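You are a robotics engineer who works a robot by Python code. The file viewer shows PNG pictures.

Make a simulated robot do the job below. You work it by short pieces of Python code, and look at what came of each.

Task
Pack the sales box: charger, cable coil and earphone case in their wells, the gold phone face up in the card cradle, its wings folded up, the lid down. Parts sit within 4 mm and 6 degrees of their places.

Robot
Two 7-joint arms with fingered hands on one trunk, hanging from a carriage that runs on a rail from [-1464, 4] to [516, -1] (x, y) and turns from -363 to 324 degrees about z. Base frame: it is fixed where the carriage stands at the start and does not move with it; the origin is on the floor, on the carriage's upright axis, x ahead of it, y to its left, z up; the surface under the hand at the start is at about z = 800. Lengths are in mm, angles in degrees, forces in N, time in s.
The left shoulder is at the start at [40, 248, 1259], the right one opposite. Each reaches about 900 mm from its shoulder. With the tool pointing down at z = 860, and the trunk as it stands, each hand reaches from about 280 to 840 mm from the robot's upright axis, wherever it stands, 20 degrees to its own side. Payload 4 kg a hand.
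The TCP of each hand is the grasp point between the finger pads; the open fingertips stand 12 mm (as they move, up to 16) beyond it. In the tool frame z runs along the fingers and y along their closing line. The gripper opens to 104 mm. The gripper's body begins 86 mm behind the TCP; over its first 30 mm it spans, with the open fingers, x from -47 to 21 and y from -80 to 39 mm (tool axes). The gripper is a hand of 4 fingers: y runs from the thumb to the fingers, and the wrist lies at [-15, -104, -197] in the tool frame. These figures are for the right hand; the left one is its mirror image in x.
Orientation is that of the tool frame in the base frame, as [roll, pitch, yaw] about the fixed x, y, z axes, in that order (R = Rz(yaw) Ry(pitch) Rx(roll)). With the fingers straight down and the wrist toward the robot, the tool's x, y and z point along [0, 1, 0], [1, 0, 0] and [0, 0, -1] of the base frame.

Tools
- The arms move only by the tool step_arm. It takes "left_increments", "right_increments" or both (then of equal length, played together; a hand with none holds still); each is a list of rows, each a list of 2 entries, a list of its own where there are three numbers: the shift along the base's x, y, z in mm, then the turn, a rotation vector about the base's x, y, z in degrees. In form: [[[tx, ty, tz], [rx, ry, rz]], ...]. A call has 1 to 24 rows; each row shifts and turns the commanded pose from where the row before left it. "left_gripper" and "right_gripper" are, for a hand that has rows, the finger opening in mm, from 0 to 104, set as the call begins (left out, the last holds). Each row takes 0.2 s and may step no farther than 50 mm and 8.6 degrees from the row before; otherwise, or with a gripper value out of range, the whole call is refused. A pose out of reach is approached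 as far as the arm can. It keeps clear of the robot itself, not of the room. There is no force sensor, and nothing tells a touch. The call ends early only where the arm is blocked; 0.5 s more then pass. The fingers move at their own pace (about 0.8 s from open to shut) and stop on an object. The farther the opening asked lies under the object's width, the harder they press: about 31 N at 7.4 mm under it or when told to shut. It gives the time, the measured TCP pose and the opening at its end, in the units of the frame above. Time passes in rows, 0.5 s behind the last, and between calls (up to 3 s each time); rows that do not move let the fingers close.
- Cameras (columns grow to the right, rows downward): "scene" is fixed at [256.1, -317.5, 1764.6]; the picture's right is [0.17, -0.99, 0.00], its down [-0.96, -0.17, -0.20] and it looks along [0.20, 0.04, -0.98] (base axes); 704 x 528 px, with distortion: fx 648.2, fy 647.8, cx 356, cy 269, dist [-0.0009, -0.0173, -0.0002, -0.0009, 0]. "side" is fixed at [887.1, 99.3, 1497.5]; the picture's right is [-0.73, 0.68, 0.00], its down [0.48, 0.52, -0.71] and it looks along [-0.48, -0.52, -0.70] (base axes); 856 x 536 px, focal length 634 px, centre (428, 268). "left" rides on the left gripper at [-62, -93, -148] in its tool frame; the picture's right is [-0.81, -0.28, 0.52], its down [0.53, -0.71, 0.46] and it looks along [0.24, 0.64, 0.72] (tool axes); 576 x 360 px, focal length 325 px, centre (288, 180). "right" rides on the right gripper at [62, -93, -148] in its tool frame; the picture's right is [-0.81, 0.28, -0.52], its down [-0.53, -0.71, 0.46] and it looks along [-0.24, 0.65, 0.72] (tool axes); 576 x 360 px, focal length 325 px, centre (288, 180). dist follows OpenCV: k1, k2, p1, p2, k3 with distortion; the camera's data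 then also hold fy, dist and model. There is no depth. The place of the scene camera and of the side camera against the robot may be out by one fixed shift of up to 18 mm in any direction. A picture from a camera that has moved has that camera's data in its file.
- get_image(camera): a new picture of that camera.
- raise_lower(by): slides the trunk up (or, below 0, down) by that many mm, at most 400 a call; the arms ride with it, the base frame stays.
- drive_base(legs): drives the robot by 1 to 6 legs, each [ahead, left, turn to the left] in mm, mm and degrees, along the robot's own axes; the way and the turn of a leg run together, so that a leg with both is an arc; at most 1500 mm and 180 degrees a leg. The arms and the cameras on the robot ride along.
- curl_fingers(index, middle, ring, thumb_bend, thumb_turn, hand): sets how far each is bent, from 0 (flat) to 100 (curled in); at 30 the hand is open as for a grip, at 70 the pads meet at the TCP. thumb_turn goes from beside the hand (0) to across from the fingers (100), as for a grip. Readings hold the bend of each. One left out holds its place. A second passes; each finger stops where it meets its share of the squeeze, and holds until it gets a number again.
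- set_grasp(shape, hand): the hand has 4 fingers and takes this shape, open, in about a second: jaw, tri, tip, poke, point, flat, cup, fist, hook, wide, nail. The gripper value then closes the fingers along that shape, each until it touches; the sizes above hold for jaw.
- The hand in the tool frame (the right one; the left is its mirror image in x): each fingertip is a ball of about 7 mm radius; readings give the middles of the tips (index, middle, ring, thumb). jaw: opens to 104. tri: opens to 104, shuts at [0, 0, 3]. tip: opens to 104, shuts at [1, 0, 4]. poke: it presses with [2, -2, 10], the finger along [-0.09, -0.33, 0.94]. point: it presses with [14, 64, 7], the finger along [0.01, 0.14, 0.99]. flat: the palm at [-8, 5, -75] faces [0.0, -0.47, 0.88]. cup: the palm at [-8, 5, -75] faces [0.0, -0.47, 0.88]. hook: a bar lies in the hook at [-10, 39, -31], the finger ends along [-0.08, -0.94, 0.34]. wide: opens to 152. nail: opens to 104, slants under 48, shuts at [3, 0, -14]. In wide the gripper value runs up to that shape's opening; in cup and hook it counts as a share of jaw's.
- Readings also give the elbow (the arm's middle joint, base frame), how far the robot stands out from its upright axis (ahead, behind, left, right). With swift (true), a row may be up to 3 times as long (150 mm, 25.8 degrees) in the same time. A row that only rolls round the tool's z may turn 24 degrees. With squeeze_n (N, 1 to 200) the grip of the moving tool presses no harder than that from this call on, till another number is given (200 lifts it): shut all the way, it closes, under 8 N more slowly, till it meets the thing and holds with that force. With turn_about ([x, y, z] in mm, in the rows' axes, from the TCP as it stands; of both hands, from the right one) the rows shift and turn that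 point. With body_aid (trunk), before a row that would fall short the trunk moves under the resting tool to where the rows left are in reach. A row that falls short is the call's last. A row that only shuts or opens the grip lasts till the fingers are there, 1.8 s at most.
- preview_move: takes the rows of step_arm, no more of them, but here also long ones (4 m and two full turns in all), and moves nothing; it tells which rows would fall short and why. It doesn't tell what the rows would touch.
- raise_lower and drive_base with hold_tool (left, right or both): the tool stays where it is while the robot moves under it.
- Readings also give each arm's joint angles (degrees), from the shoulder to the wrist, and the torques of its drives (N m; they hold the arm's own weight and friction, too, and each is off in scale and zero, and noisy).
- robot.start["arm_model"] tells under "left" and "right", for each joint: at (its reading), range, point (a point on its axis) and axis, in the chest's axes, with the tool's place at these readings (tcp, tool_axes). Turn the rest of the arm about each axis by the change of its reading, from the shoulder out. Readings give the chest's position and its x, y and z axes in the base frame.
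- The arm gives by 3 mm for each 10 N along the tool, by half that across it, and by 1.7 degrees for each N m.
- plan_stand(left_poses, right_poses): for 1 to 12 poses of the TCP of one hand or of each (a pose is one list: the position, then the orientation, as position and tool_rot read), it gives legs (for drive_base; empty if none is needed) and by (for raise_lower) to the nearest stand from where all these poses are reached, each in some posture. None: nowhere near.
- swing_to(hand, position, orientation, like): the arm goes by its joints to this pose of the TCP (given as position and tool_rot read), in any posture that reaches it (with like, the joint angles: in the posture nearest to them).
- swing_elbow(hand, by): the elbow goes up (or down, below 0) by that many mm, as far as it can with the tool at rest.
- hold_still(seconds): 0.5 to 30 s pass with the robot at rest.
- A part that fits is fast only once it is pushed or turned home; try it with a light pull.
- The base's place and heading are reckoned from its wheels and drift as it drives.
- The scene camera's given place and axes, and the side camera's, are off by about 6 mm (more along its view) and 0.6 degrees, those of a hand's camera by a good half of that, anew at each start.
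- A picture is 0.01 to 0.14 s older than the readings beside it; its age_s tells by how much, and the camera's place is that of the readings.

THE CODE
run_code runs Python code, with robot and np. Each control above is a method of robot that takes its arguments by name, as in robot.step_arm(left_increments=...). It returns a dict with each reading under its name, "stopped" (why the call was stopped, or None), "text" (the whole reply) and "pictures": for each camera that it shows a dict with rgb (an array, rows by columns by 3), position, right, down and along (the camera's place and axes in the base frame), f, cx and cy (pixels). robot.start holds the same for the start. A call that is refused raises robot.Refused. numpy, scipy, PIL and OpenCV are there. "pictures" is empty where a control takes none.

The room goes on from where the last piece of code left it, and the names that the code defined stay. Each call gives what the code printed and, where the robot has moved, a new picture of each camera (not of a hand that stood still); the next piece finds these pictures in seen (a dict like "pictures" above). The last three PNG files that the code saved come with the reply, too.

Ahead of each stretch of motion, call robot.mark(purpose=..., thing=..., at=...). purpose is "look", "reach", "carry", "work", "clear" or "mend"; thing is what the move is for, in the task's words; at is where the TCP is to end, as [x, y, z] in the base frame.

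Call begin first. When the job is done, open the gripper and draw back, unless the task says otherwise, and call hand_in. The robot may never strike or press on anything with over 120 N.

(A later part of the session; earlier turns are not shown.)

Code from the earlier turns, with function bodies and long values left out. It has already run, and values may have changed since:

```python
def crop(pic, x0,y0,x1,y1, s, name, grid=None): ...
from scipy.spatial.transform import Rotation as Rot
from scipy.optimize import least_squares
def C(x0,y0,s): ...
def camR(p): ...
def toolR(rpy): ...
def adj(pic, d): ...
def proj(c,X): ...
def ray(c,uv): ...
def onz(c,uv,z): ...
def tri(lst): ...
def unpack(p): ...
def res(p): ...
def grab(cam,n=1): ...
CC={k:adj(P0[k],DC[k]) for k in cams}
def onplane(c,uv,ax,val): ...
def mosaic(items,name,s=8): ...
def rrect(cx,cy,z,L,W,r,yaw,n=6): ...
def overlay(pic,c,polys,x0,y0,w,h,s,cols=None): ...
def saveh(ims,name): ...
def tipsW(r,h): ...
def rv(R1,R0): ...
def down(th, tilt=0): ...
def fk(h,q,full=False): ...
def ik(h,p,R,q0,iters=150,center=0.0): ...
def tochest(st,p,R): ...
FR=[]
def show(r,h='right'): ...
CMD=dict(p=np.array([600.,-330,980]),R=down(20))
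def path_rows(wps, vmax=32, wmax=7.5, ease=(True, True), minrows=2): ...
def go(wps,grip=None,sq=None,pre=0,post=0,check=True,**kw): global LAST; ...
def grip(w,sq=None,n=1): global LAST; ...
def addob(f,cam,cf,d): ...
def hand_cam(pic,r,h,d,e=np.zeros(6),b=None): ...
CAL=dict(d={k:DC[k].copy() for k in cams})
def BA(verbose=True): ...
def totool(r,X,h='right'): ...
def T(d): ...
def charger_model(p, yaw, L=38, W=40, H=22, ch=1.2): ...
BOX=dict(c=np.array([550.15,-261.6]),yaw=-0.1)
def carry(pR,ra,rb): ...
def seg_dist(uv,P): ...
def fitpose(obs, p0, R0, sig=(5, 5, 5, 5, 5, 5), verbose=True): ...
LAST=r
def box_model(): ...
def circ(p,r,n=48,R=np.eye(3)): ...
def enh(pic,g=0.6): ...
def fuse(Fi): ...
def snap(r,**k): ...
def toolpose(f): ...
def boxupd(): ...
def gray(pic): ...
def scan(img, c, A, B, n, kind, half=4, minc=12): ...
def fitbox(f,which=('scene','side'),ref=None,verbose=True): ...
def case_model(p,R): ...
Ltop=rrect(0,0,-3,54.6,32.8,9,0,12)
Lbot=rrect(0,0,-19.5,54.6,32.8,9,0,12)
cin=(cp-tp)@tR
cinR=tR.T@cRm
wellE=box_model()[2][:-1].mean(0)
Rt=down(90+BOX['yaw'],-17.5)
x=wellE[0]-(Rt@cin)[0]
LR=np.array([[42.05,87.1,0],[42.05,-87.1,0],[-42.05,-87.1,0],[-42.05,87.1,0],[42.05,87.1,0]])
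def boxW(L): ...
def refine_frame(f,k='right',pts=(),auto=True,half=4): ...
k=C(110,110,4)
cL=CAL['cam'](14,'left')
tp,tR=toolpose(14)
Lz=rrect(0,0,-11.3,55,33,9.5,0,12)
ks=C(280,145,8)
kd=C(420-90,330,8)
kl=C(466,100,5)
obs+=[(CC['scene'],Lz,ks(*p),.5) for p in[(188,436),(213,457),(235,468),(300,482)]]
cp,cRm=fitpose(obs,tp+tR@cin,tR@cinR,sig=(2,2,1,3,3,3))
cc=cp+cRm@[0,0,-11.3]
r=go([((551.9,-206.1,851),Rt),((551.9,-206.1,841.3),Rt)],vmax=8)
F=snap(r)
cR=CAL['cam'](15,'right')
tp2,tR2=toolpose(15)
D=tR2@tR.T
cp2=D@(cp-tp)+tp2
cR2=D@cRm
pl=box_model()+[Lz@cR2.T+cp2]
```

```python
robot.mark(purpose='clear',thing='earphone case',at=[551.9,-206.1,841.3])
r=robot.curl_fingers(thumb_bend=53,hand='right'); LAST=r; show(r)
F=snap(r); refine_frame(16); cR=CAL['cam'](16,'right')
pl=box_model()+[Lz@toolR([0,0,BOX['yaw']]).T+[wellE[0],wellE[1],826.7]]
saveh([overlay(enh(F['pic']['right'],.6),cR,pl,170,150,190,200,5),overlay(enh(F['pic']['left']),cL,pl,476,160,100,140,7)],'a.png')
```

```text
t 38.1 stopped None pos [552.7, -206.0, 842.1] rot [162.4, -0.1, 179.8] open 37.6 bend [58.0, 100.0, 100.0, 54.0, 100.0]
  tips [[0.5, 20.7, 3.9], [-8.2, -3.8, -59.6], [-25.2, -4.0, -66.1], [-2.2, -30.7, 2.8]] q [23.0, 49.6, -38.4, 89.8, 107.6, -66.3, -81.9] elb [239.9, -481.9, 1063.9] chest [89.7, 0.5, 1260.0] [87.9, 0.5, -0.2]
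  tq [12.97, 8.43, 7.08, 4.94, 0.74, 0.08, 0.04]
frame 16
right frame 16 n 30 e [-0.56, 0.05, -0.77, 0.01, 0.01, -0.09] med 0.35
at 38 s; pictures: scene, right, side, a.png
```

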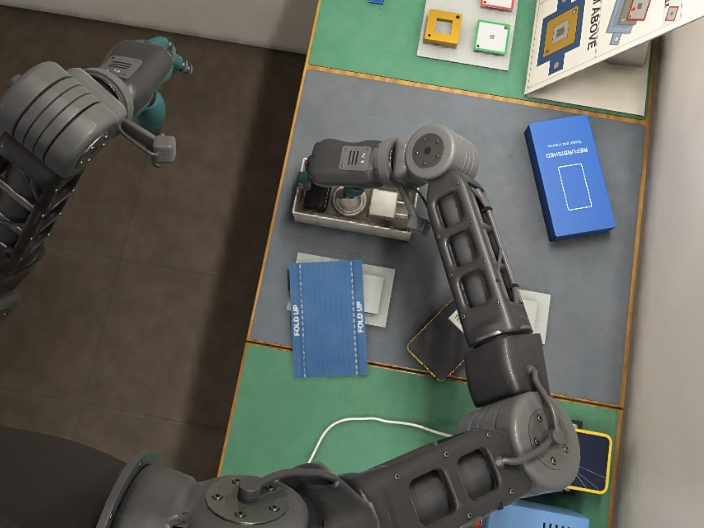

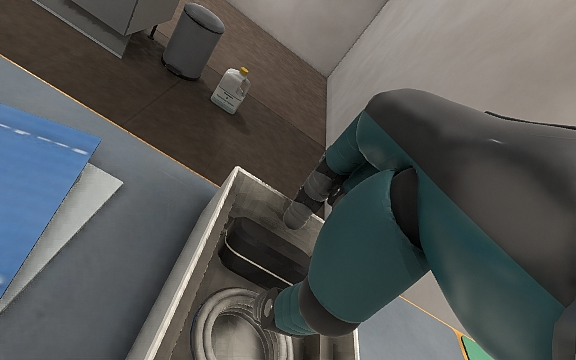

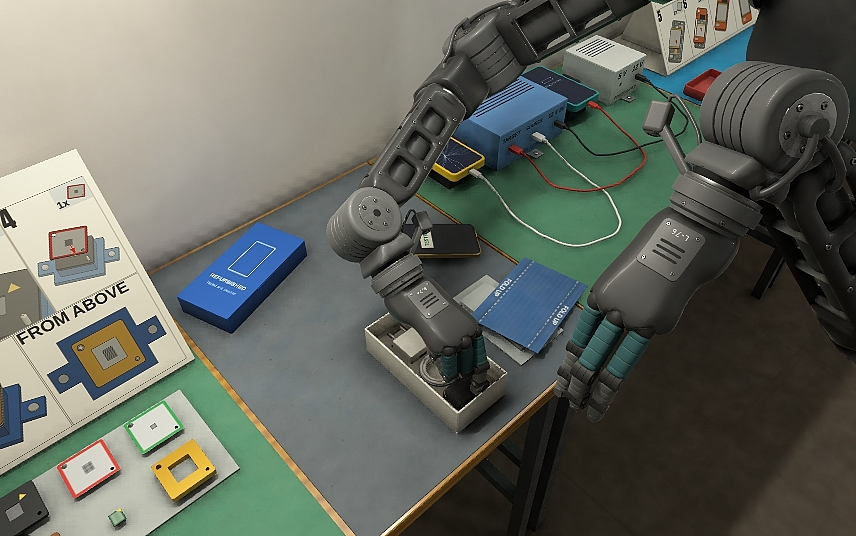

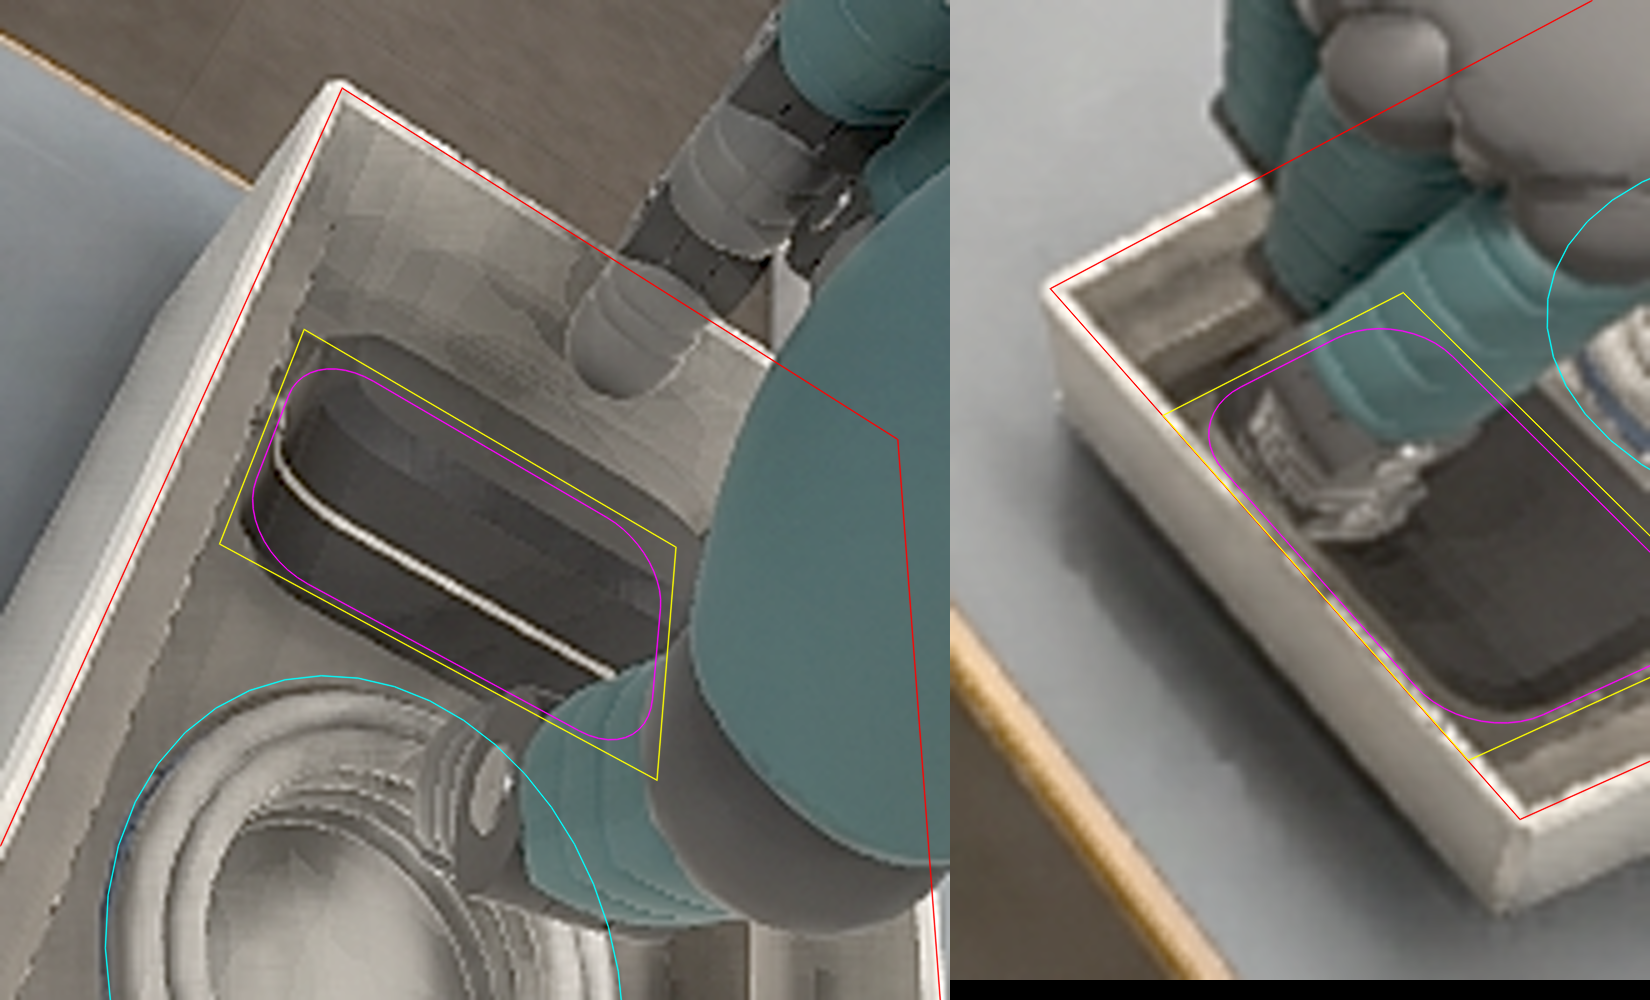

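```python
k=C(170,150,5); kl=C(476-950/7,160,7)
obs=[(cR,Lz,k(*p),.4) for p in[(282,415),(278,455),(295,490),(340,522),(440,578),(540,633),(610,672)]]
Lt=rrect(0,0,-3,54.4,32.4,9,0,12); Ltt=rrect(0,0,0,48.4,26.4,6,0,12)
obs+=[(cR,Ltt,k(*p),.8) for p in[(420,355),(520,415),(640,490)]]
obs+=[(cL,Lt,kl(*p),.6) for p in[(1350,575),(1410,650),(1470,700),(1520,708),(1600,668)]]
cp3,cR3=fitpose(obs,np.array([wellE[0],wellE[1]+2,832]),toolR([-22,0,0]),sig=(2,5,5,10,3,3))
cc=cp3+cR3@[0,0,-11.3]; print('centre rel well',cc-wellE)
for u,w in[(-16.2,-22.6),(-16.2,-19.6),(-13.2,-22.6),(-16.2,-3),(16.2,-22.6),(16.2,-11),(16.2,-3)]: print(u,w,cp3+cR3@[0,u,w]-wellE)
tp,tR=toolpose(16); print('tips rel well',np.array(LAST['right_fingertips'])[[0,3]]@tR.T+tp-wellE)
pl=case_model(cp3,cR3)+[Lz@cR3.T+cp3]
saveh([overlay(enh(F['pic']['right'],.6),cR,pl,200,190,130,130,6),overlay(enh(F['pic']['left']),cL,pl,496,180,80,100,8)],'a.png')
saveh([overlay(enh(F['pic']['scene']),CC['scene'],pl,285,160,90,70,9),overlay(enh(F['pic']['side']),CC['side'],pl,410,345,90,80,9)],'b.png')
```

```text
pose [550.66, -196.71, 830.97] [-25.42, -1.1, -0.92] sd [0.2, 0.33, 0.39, 0.75, 1.03, 1.14] rms 0.54
centre rel well [-0.7 -3.4  4.9]
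-16.2 -22.6 [ -1.  -22.9   1.7]
-16.2 -19.6 [ -1.  -21.6   4.4]
-13.2 -22.6 [ -0.9 -20.2   0.4]
-16.2 -3 [ -1.2 -14.5  19.4]
16.2 -22.6 [ -0.2   6.4 -12.2]
16.2 -11 [-0.3 11.4 -1.8]
16.2 -3 [-0.4 14.8  5.5]
tips rel well [[ -0.4  13.   27.9]
 [  2.  -36.3  13.3]]
at 38 s; pictures: a.png, b.png
```

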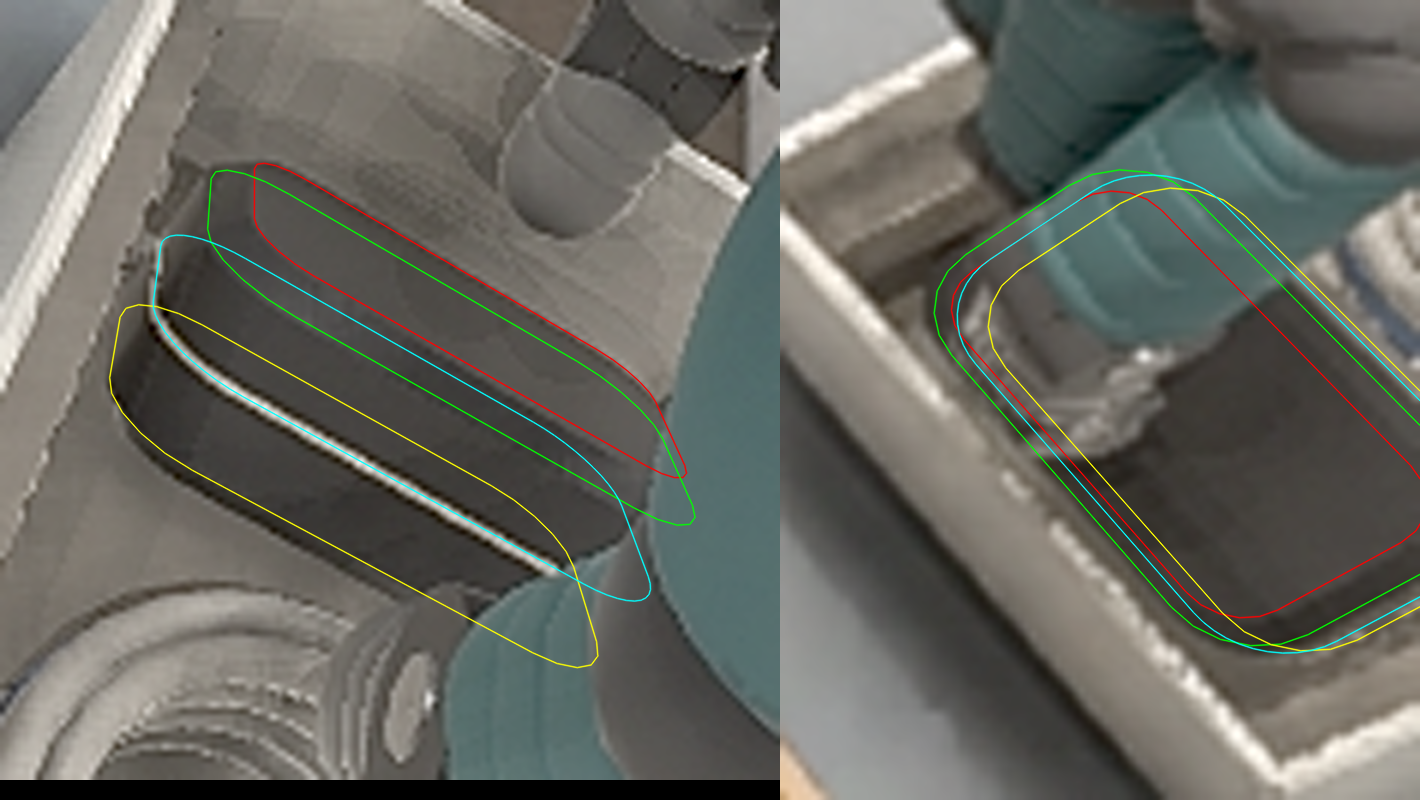

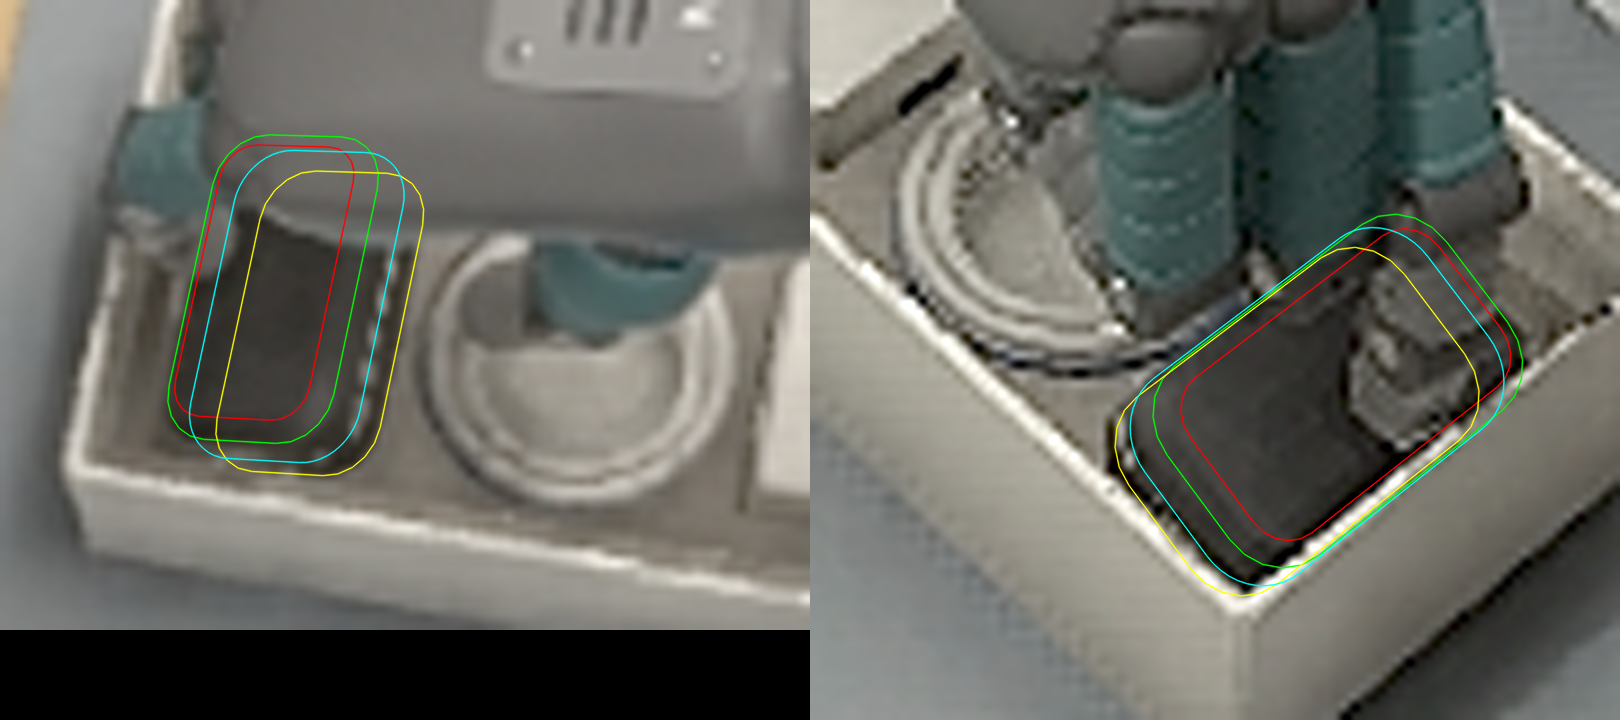

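```python
tt=np.array(LAST['right_fingertips'][3]); derr=tp-CMD['p']; print(derr)
def thumb_at(x,y,z,tilt):
    R=down(90+BOX['yaw'],-tilt); return (wellE+[x,y,z]-R@tt-derr*0.7,R)
w=[thumb_at(1,-31.5,14.6,25),thumb_at(-0.3,-26.8,14.3,32),thumb_at(-0.3,-23.5,13.6,33),thumb_at(-0.3,-20.3,12.4,34)]
robot.mark(purpose='mend',thing='earphone case',at=w[-1][0].tolist())
r=go(w,vmax=4,wmax=6)
F=snap(r); refine_frame(17); cR=CAL['cam'](17,'right'); tp,tR=toolpose(17); print('tips rel well',np.array(LAST['right_fingertips'])[[0,3]]@tR.T+tp-wellE)
saveh([overlay(enh(F['pic']['right'],.6),cR,box_model(),170,170,190,190,5),overlay(enh(F['pic']['left']),cL,box_model(),476,160,100,140,7)],'a.png')
```

```text
[-0.4  0.1 -0.2]
rows 6 cmd [ 549.4 -194.6  847.8] err [ 1.2 -0.7  0.9] [-0.1, 0.0, -0.1]
t 39.8 stopped None pos [550.6, -195.3, 848.7] rot [146.1, 0.0, 179.7] open 36.3 bend [58.0, 100.0, 100.0, 54.0, 100.0]
  tips [[0.5, 20.7, 3.9], [-8.2, -3.8, -59.6], [-25.2, -4.0, -66.1], [-1.9, -29.4, 2.7]] q [18.6, 45.4, -32.9, 82.3, 122.2, -70.7, -95.1] elb [231.0, -468.0, 1041.1] chest [90.7, 0.4, 1259.9] [87.9, 0.5, -0.2]
  tq [12.97, 8.48, 6.25, 5.6, 0.82, 0.05, 0.07]
frame 17
right frame 17 n 32 e [-1.59, 0.11, -0.37, 0.02, 0.01, -0.06] med 0.27
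tips rel well [[ -2.4  22.6  40.7]
 [ -0.2 -19.7  13.8]]
at 40 s; pictures: scene, right, side, a.png
```

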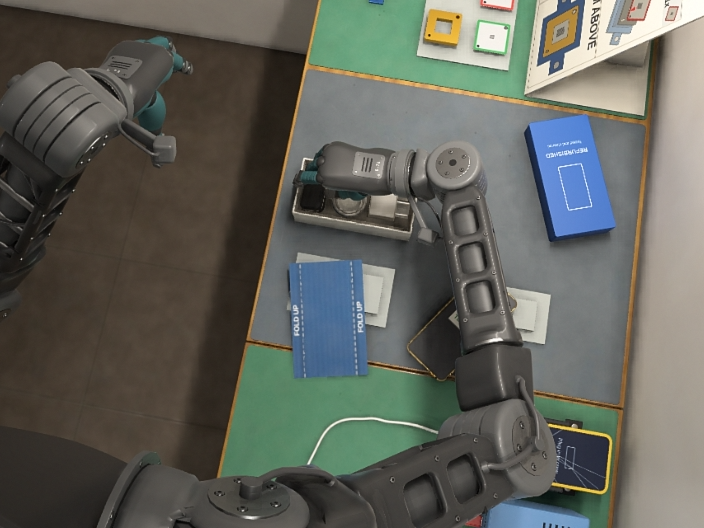

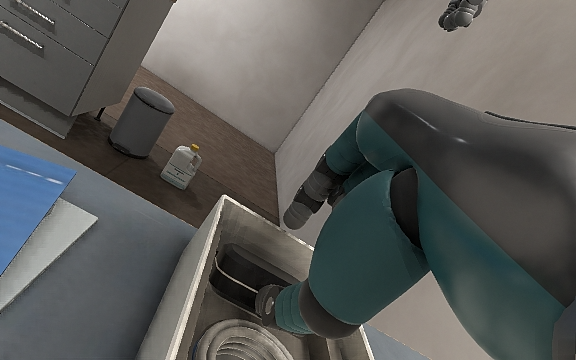

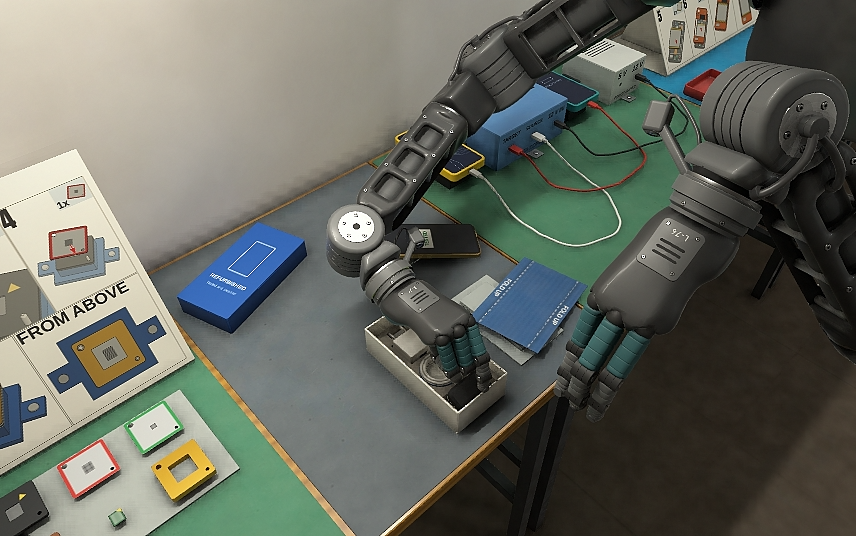

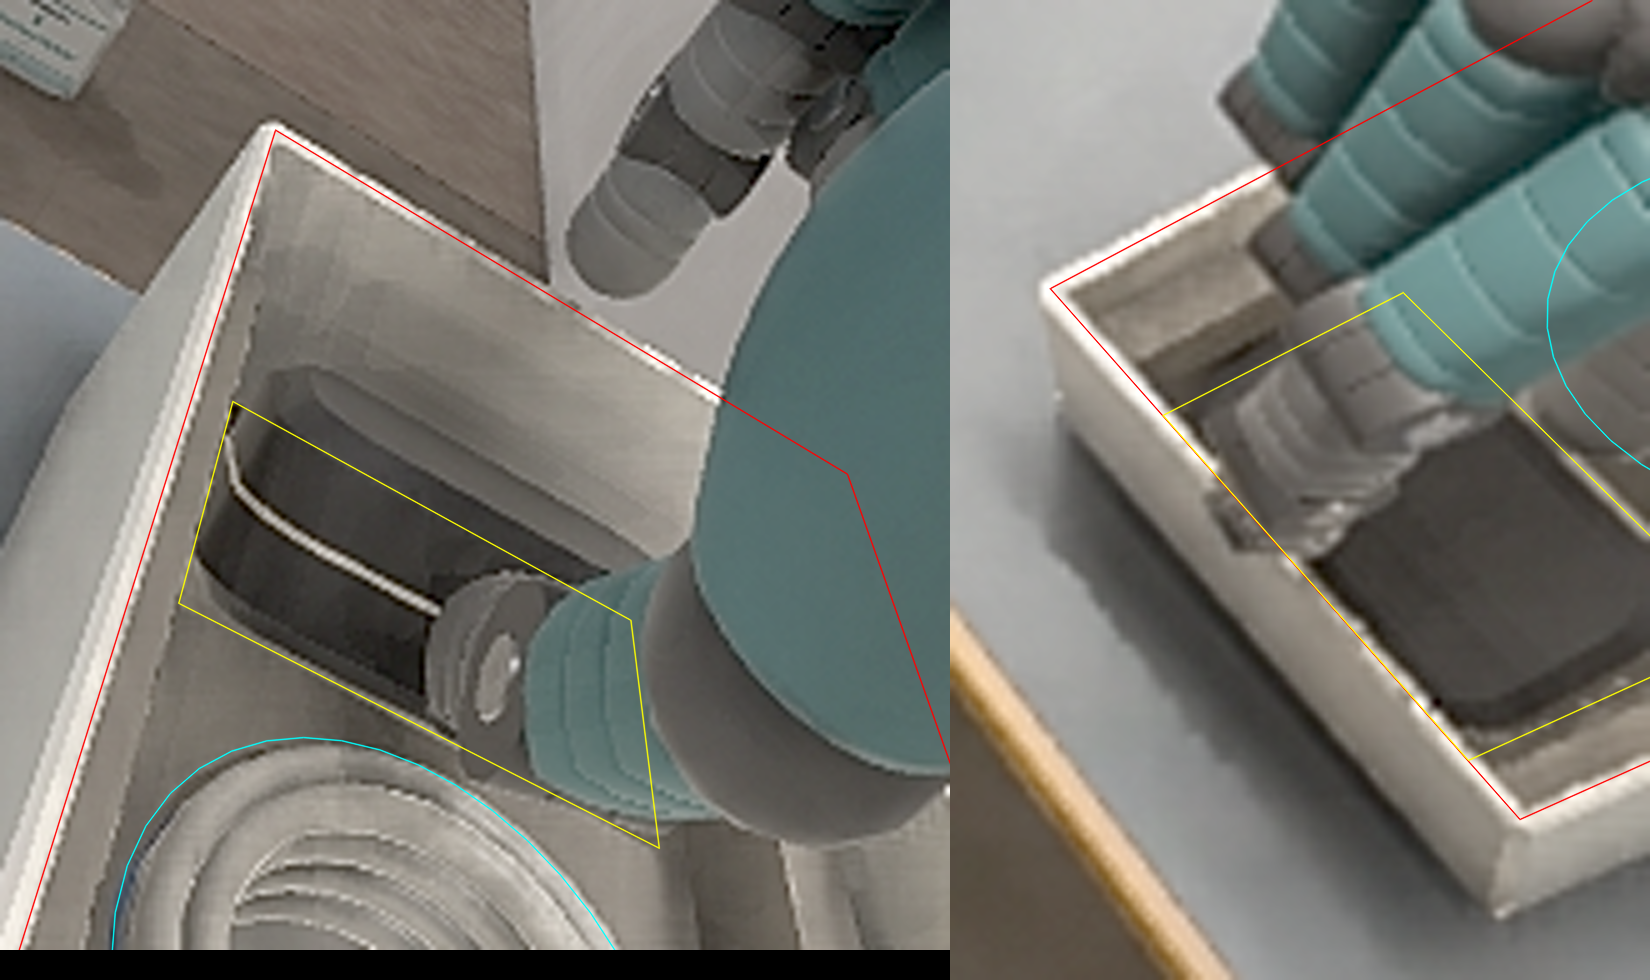

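```python
k=C(170,170,5); kl=C(476-950/7,160,7)
obs=[(cR,Lz,k(*p),.4) for p in[(228,440),(237,482),(270,517),(330,552),(390,584),(435,610)]]
obs+=[(cR,Ltt,k(*p),.8) for p in[(380,398),(500,468),(620,538)]]
obs+=[(cL,Lt,kl(*p),.6) for p in[(1470,722),(1510,728),(1570,693),(1630,660)]]+[(cL,Ltt,kl(*p),.6) for p in[(1480,700),(1560,660),(1625,618)]]
cp3,cR3=fitpose(obs,np.array([wellE[0],wellE[1]+6,830]),toolR([-22,0,0]),sig=(2,5,5,10,3,3))
cc=cp3+cR3@[0,0,-11.3]; print('centre rel well',cc-wellE)
for x in(-18,18):
    for u,w in[(-16.2,-22.6),(16.2,-22.6),(16.2,-11),(16.2,-3)]: print(x,u,w,cp3+cR3@[x,u,w]-wellE)
print(fitbox(17))
```

```text
pose [550.18, -193.09, 830.54] [-22.08, -0.14, -0.35] sd [0.18, 0.58, 0.38, 0.72, 0.79, 1.77] rms 0.62
centre rel well [-1.3  0.8  4.2]
-18 -16.2 -22.6 [-19.4 -18.3  -0.2]
-18 16.2 -22.6 [-19.2  11.7 -12.4]
-18 16.2 -11 [-19.2  16.1  -1.6]
-18 16.2 -3 [-19.2  19.1   5.8]
18 -16.2 -22.6 [ 16.6 -18.5  -0.1]
18 16.2 -22.6 [ 16.8  11.5 -12.3]
18 16.2 -11 [16.8 15.8 -1.5]
18 16.2 -3 [16.8 18.8  5.9]
pose [551.13, -261.31, 845.19] [0.0, -0.0, -0.24] sd [0.06, 0.07, 0.01, 0.01, 0.01, 0.07] rms 0.91
(array([ 551.1, -261.3,  845.2]), -0.23577885269397766)
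at 40 s; pictures: none, as the robot has not moved
```

```python
p0=CMD['p'].copy(); R0=CMD['R'].copy()
r=go([(p0+[0,2.0,-1.0],R0)],minrows=2)
F=snap(r)
saveh([overlay(enh(F['pic']['right'],.6),cR,[],170,170,190,190,5),overlay(enh(F['pic']['left']),cL,box_model(),476,160,100,140,7)],'a.png')
print(fitbox(18))
```

```text
rows 2 cmd [ 549.4 -192.6  846.8] err [ 1.1 -0.4  1.1] [-0.2, 0.0, 0.1]
t 40.7 stopped None pos [550.5, -193.0, 847.9] rot [146.2, 0.0, 179.9] open 39.7 bend [58.0, 100.0, 100.0, 53.0, 100.0]
  tips [[0.5, 20.7, 3.9], [-8.2, -3.8, -59.6], [-25.2, -4.0, -66.1], [-1.2, -33.3, 2.5]] q [18.6, 45.2, -33.1, 82.3, 122.0, -70.5, -95.1] elb [232.6, -468.1, 1039.5] chest [90.7, 0.6, 1259.8] [87.9, 0.6, -0.2]
  tq [11.73, 7.9, 6.24, 5.02, 0.77, -0.07, 0.02]
frame 18
pose [551.07, -260.22, 845.19] [0.0, 0.0, -0.22] sd [0.06, 0.08, 0.01, 0.01, 0.01, 0.07] rms 0.89
(array([ 551.1, -260.2,  845.2]), -0.21801487505328956)
at 41 s; pictures: scene, right, side, a.png
```

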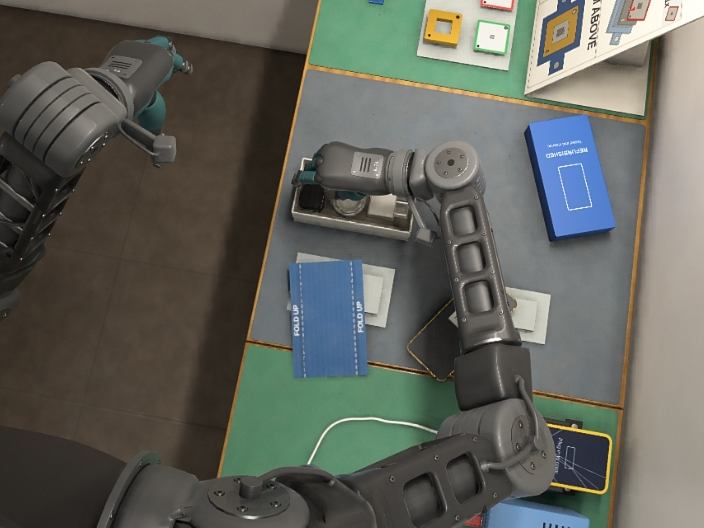

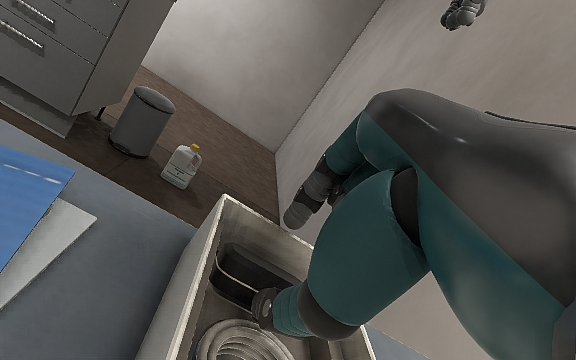

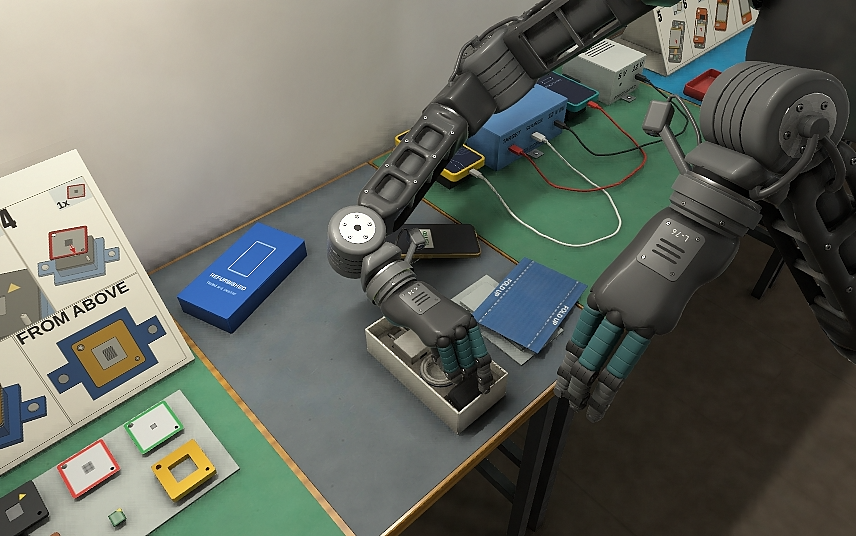

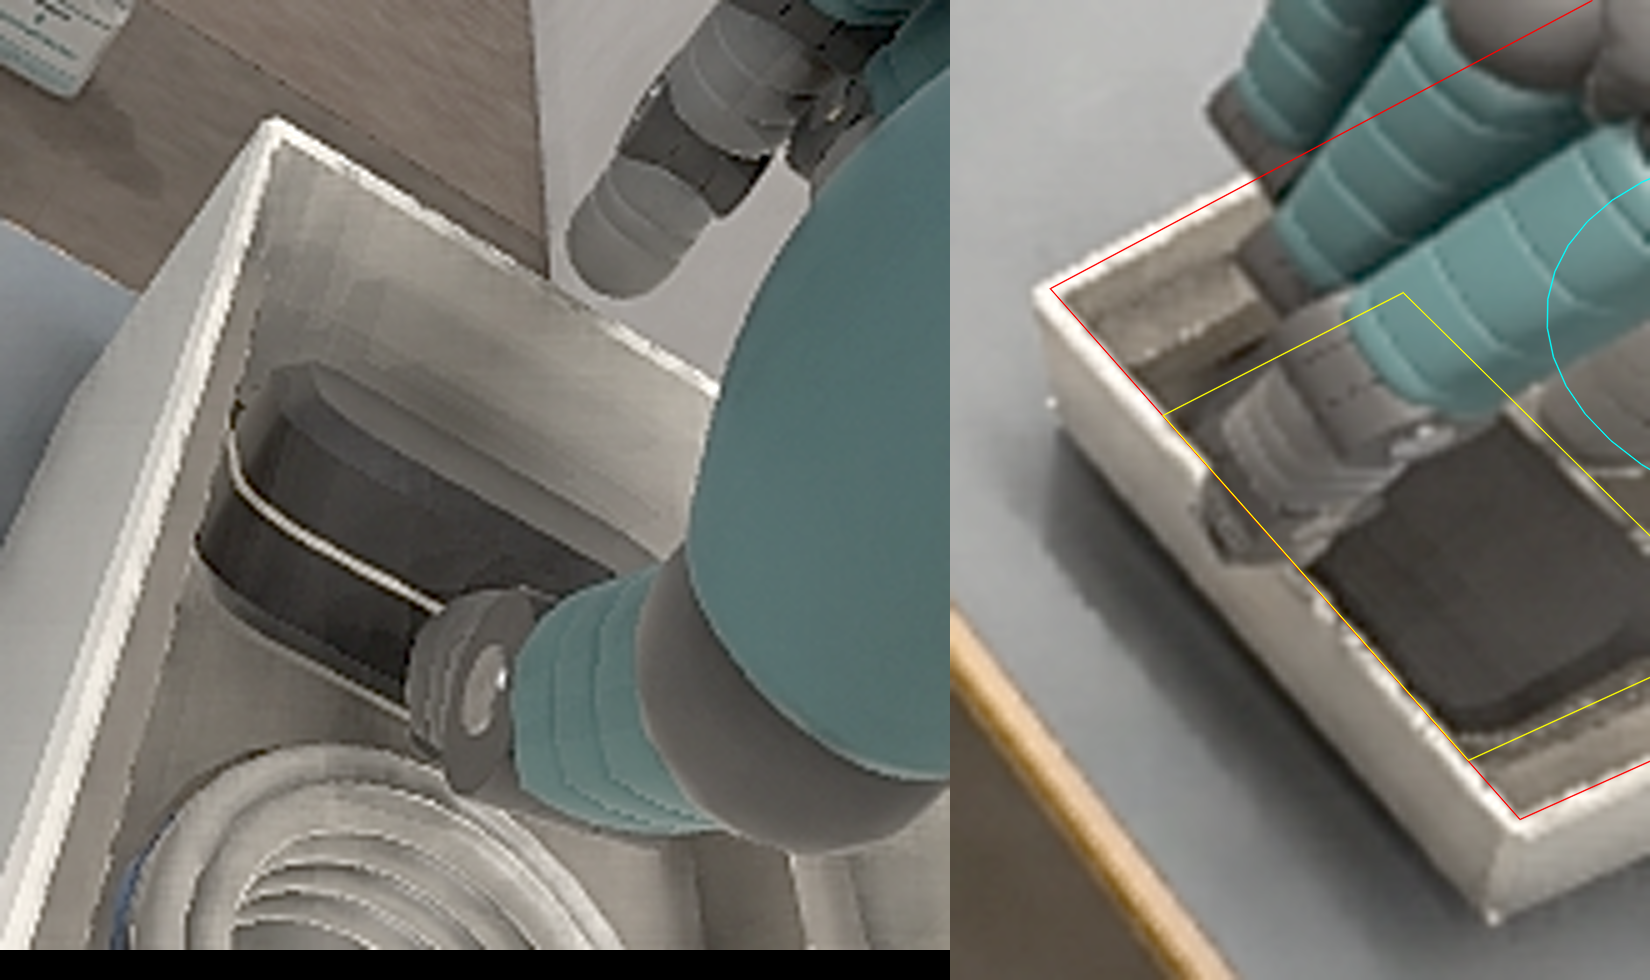

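```python
p,yw=fitbox(18,verbose=False); BOX.update(c=p[:2]+[0.1,0],yaw=yw+0.03); wellE=box_model()[2][:-1].mean(0)
p0=CMD['p'].copy()
robot.mark(purpose='clear',thing='earphone case',at=(p0+[0,-8,18]).tolist())
r=go([(p0+[0,-4,4],R0),(p0+[0,-8,18],down(90+BOX['yaw'],-28))],vmax=9)
F=snap(r); refine_frame(19); cR=CAL['cam'](19,'right')
pl=[Lz@toolR([0,0,BOX['yaw']]).T+[wellE[0],wellE[1],826.4]]
saveh([overlay(enh(F['pic']['right'],.6),cR,pl,150,170,210,190,5),overlay(enh(F['pic']['left']),cL,pl,476,160,100,140,7)],'a.png')
```

```text
rows 4 cmd [ 549.4 -200.6  864.8] err [0.5 0.7 0.5] [-0.1, 0.2, -0.01]
t 42.0 stopped None pos [549.9, -199.9, 865.3] rot [152.1, -0.2, 179.8] open 36.2 bend [58.0, 100.0, 100.0, 54.0, 100.0]
  tips [[0.5, 20.7, 3.9], [-8.2, -3.8, -59.6], [-25.2, -4.0, -66.1], [-0.8, -30.0, 3.2]] q [20.0, 49.1, -34.0, 88.3, 117.9, -68.4, -88.1] elb [233.1, -480.9, 1058.4] chest [90.8, 0.6, 1259.8] [87.9, 0.5, -0.2]
  tq [12.04, 8.92, 6.99, 5.22, 0.92, -0.08, 0.01]
frame 19
right frame 19 n 33 e [-0.41, -0.52, -0.67, 0.0, -0.0, -0.06] med 0.34
at 42 s; pictures: scene, right, side, a.png
```

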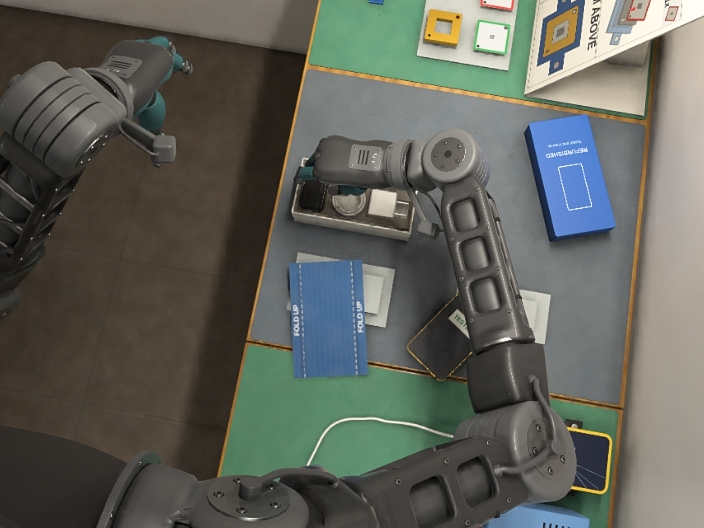

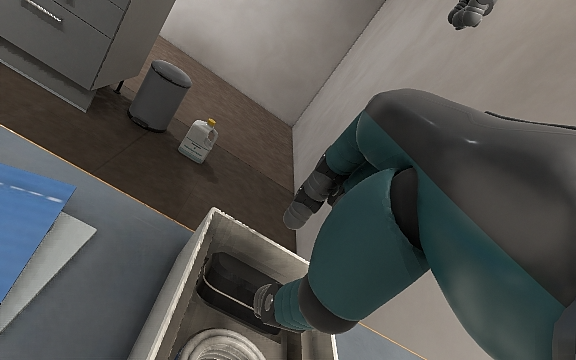

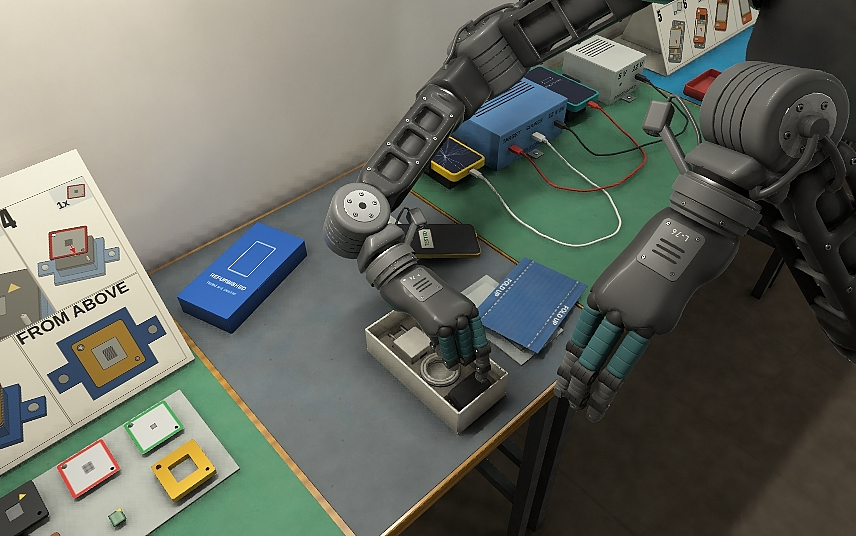

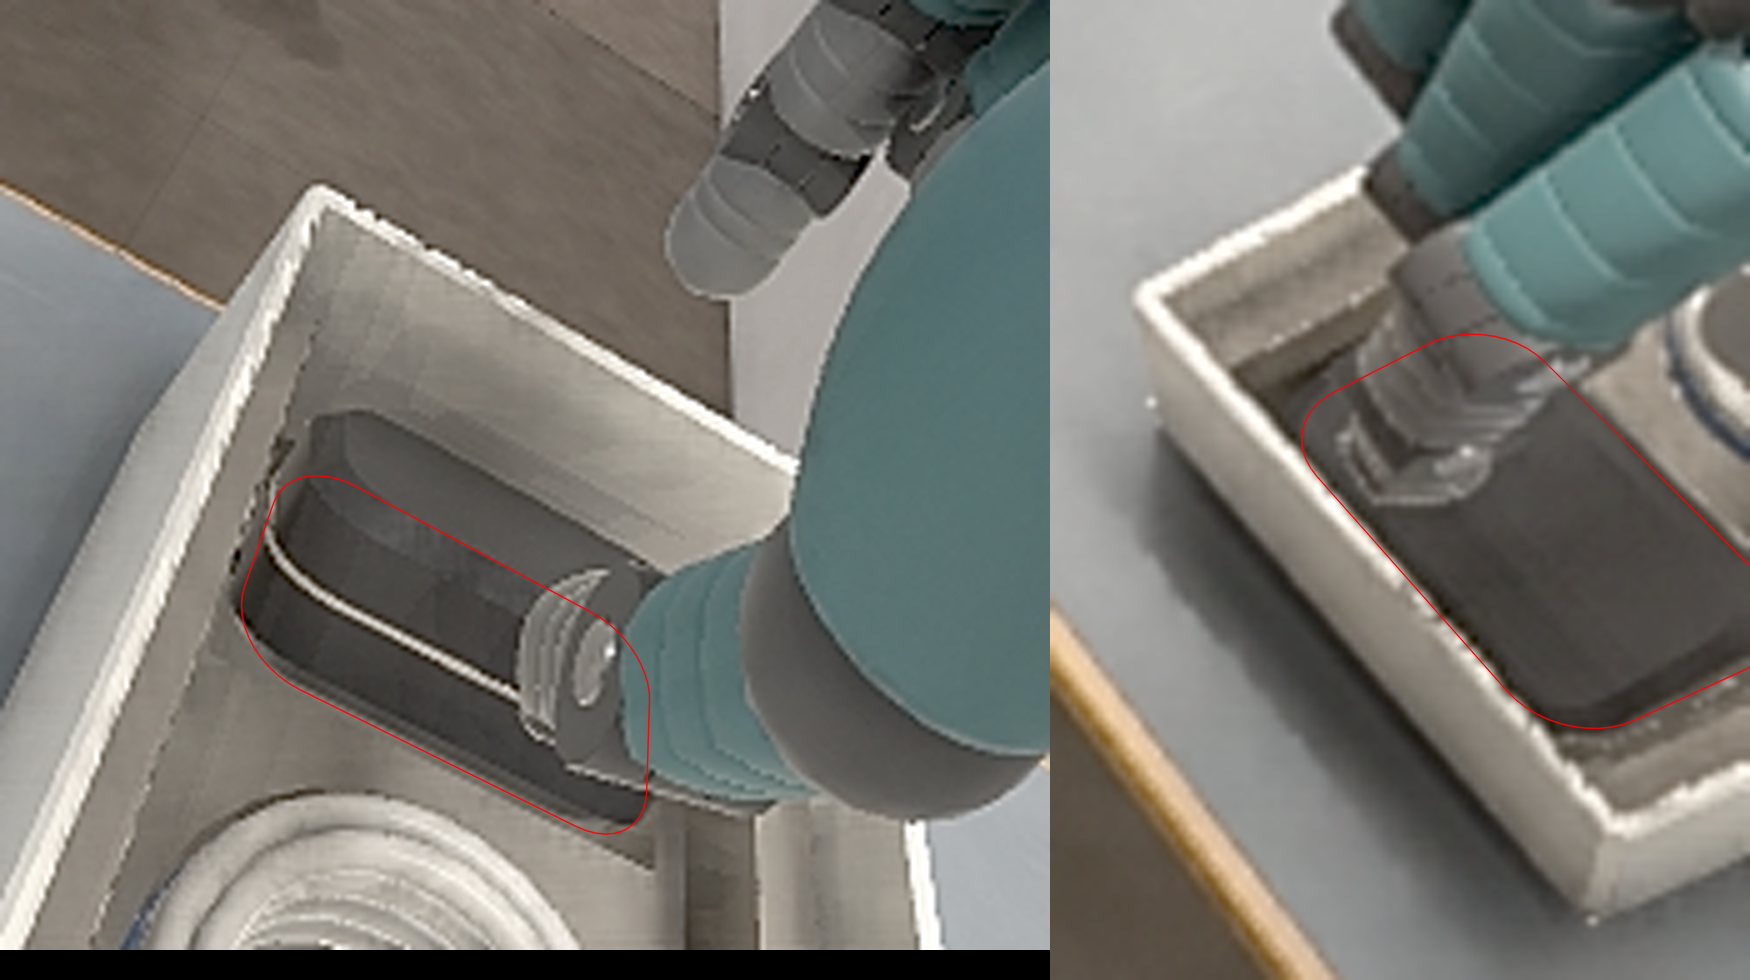

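```python
k=C(150,170,5); kl=C(476-1050/7,160,7)
print(fitbox(19)); refine_frame(19,'left',half=2); cL=CAL['cam'](19,'left')
obs=[(cR,Lz,k(*p),.4) for p in[(264,505),(268,540),(288,572),(330,602),(400,636),(470,670),(515,692)]]
obs+=[(cR,Ltt,k(*p),.8) for p in[(400,424),(500,482),(620,550)]]
obs+=[(cL,Lt,kl(*p),.6) for p in[(1570,722),(1600,722),(1660,692),(1720,660)]]+[(cL,Ltt,kl(*p),.6) for p in[(1575,703),(1650,667),(1715,628)]]
cp3,cR3=fitpose(obs,np.array([wellE[0],wellE[1]+6,830]),toolR([-22,0,0]),sig=(2,5,5,10,3,3))
cc=cp3+cR3@[0,0,-11.3]; print('centre rel well',cc-wellE)
for x in(-27.2,27.2):
    for u,w in[(-16.2,-22.6),(16.2,-22.6),(16.2,-11)]: print(x,u,w,cp3+cR3@[x,u,w]-wellE)
tp,tR=toolpose(19); print('tips rel well',np.array(LAST['right_fingertips'])[[0,3]]@tR.T+tp-wellE)
pl=[box_model()[2]]+[Lz@cR3.T+cp3]
saveh([overlay(enh(F['pic']['right'],.5),cR,pl,185,240,115,115,9),overlay(enh(F['pic']['scene']),CC['scene'],pl,285,165,70,60,10)],'a.png')
saveh([overlay(enh(F['pic']['side']),CC['side'],[],410,340,100,85,10)],'b.png')
```

```text
pose [551.08, -260.22, 845.19] [0.0, -0.0, -0.22] sd [0.06, 0.07, 0.01, 0.01, 0.01, 0.07] rms 1.7
(array([ 551.1, -260.2,  845.2]), -0.21719299020458208)
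left frame 19 n 22 e [0.29, 0.96, -0.16, 0.03, -0.01, -0.01] med 0.16
pose [549.97, -192.54, 830.98] [-22.57, -0.94, 0.56] sd [0.3, 0.65, 0.6, 0.92, 1.35, 1.59] rms 1.22
centre rel well [-1.2  0.1  4.7]
-27.2 -16.2 -22.6 [-28.1 -19.4   0. ]
-27.2 16.2 -22.6 [-28.2  10.5 -12.4]
-27.2 16.2 -11 [-28.4  15.   -1.7]
27.2 -16.2 -22.6 [ 26.3 -18.9   0.9]
27.2 16.2 -22.6 [ 26.2  11.  -11.5]
27.2 16.2 -11 [26.  15.5 -0.8]
tips rel well [[ -2.6  16.8  55.6]
 [ -1.6 -28.3  32.6]]
at 42 s; pictures: a.png, b.png
```

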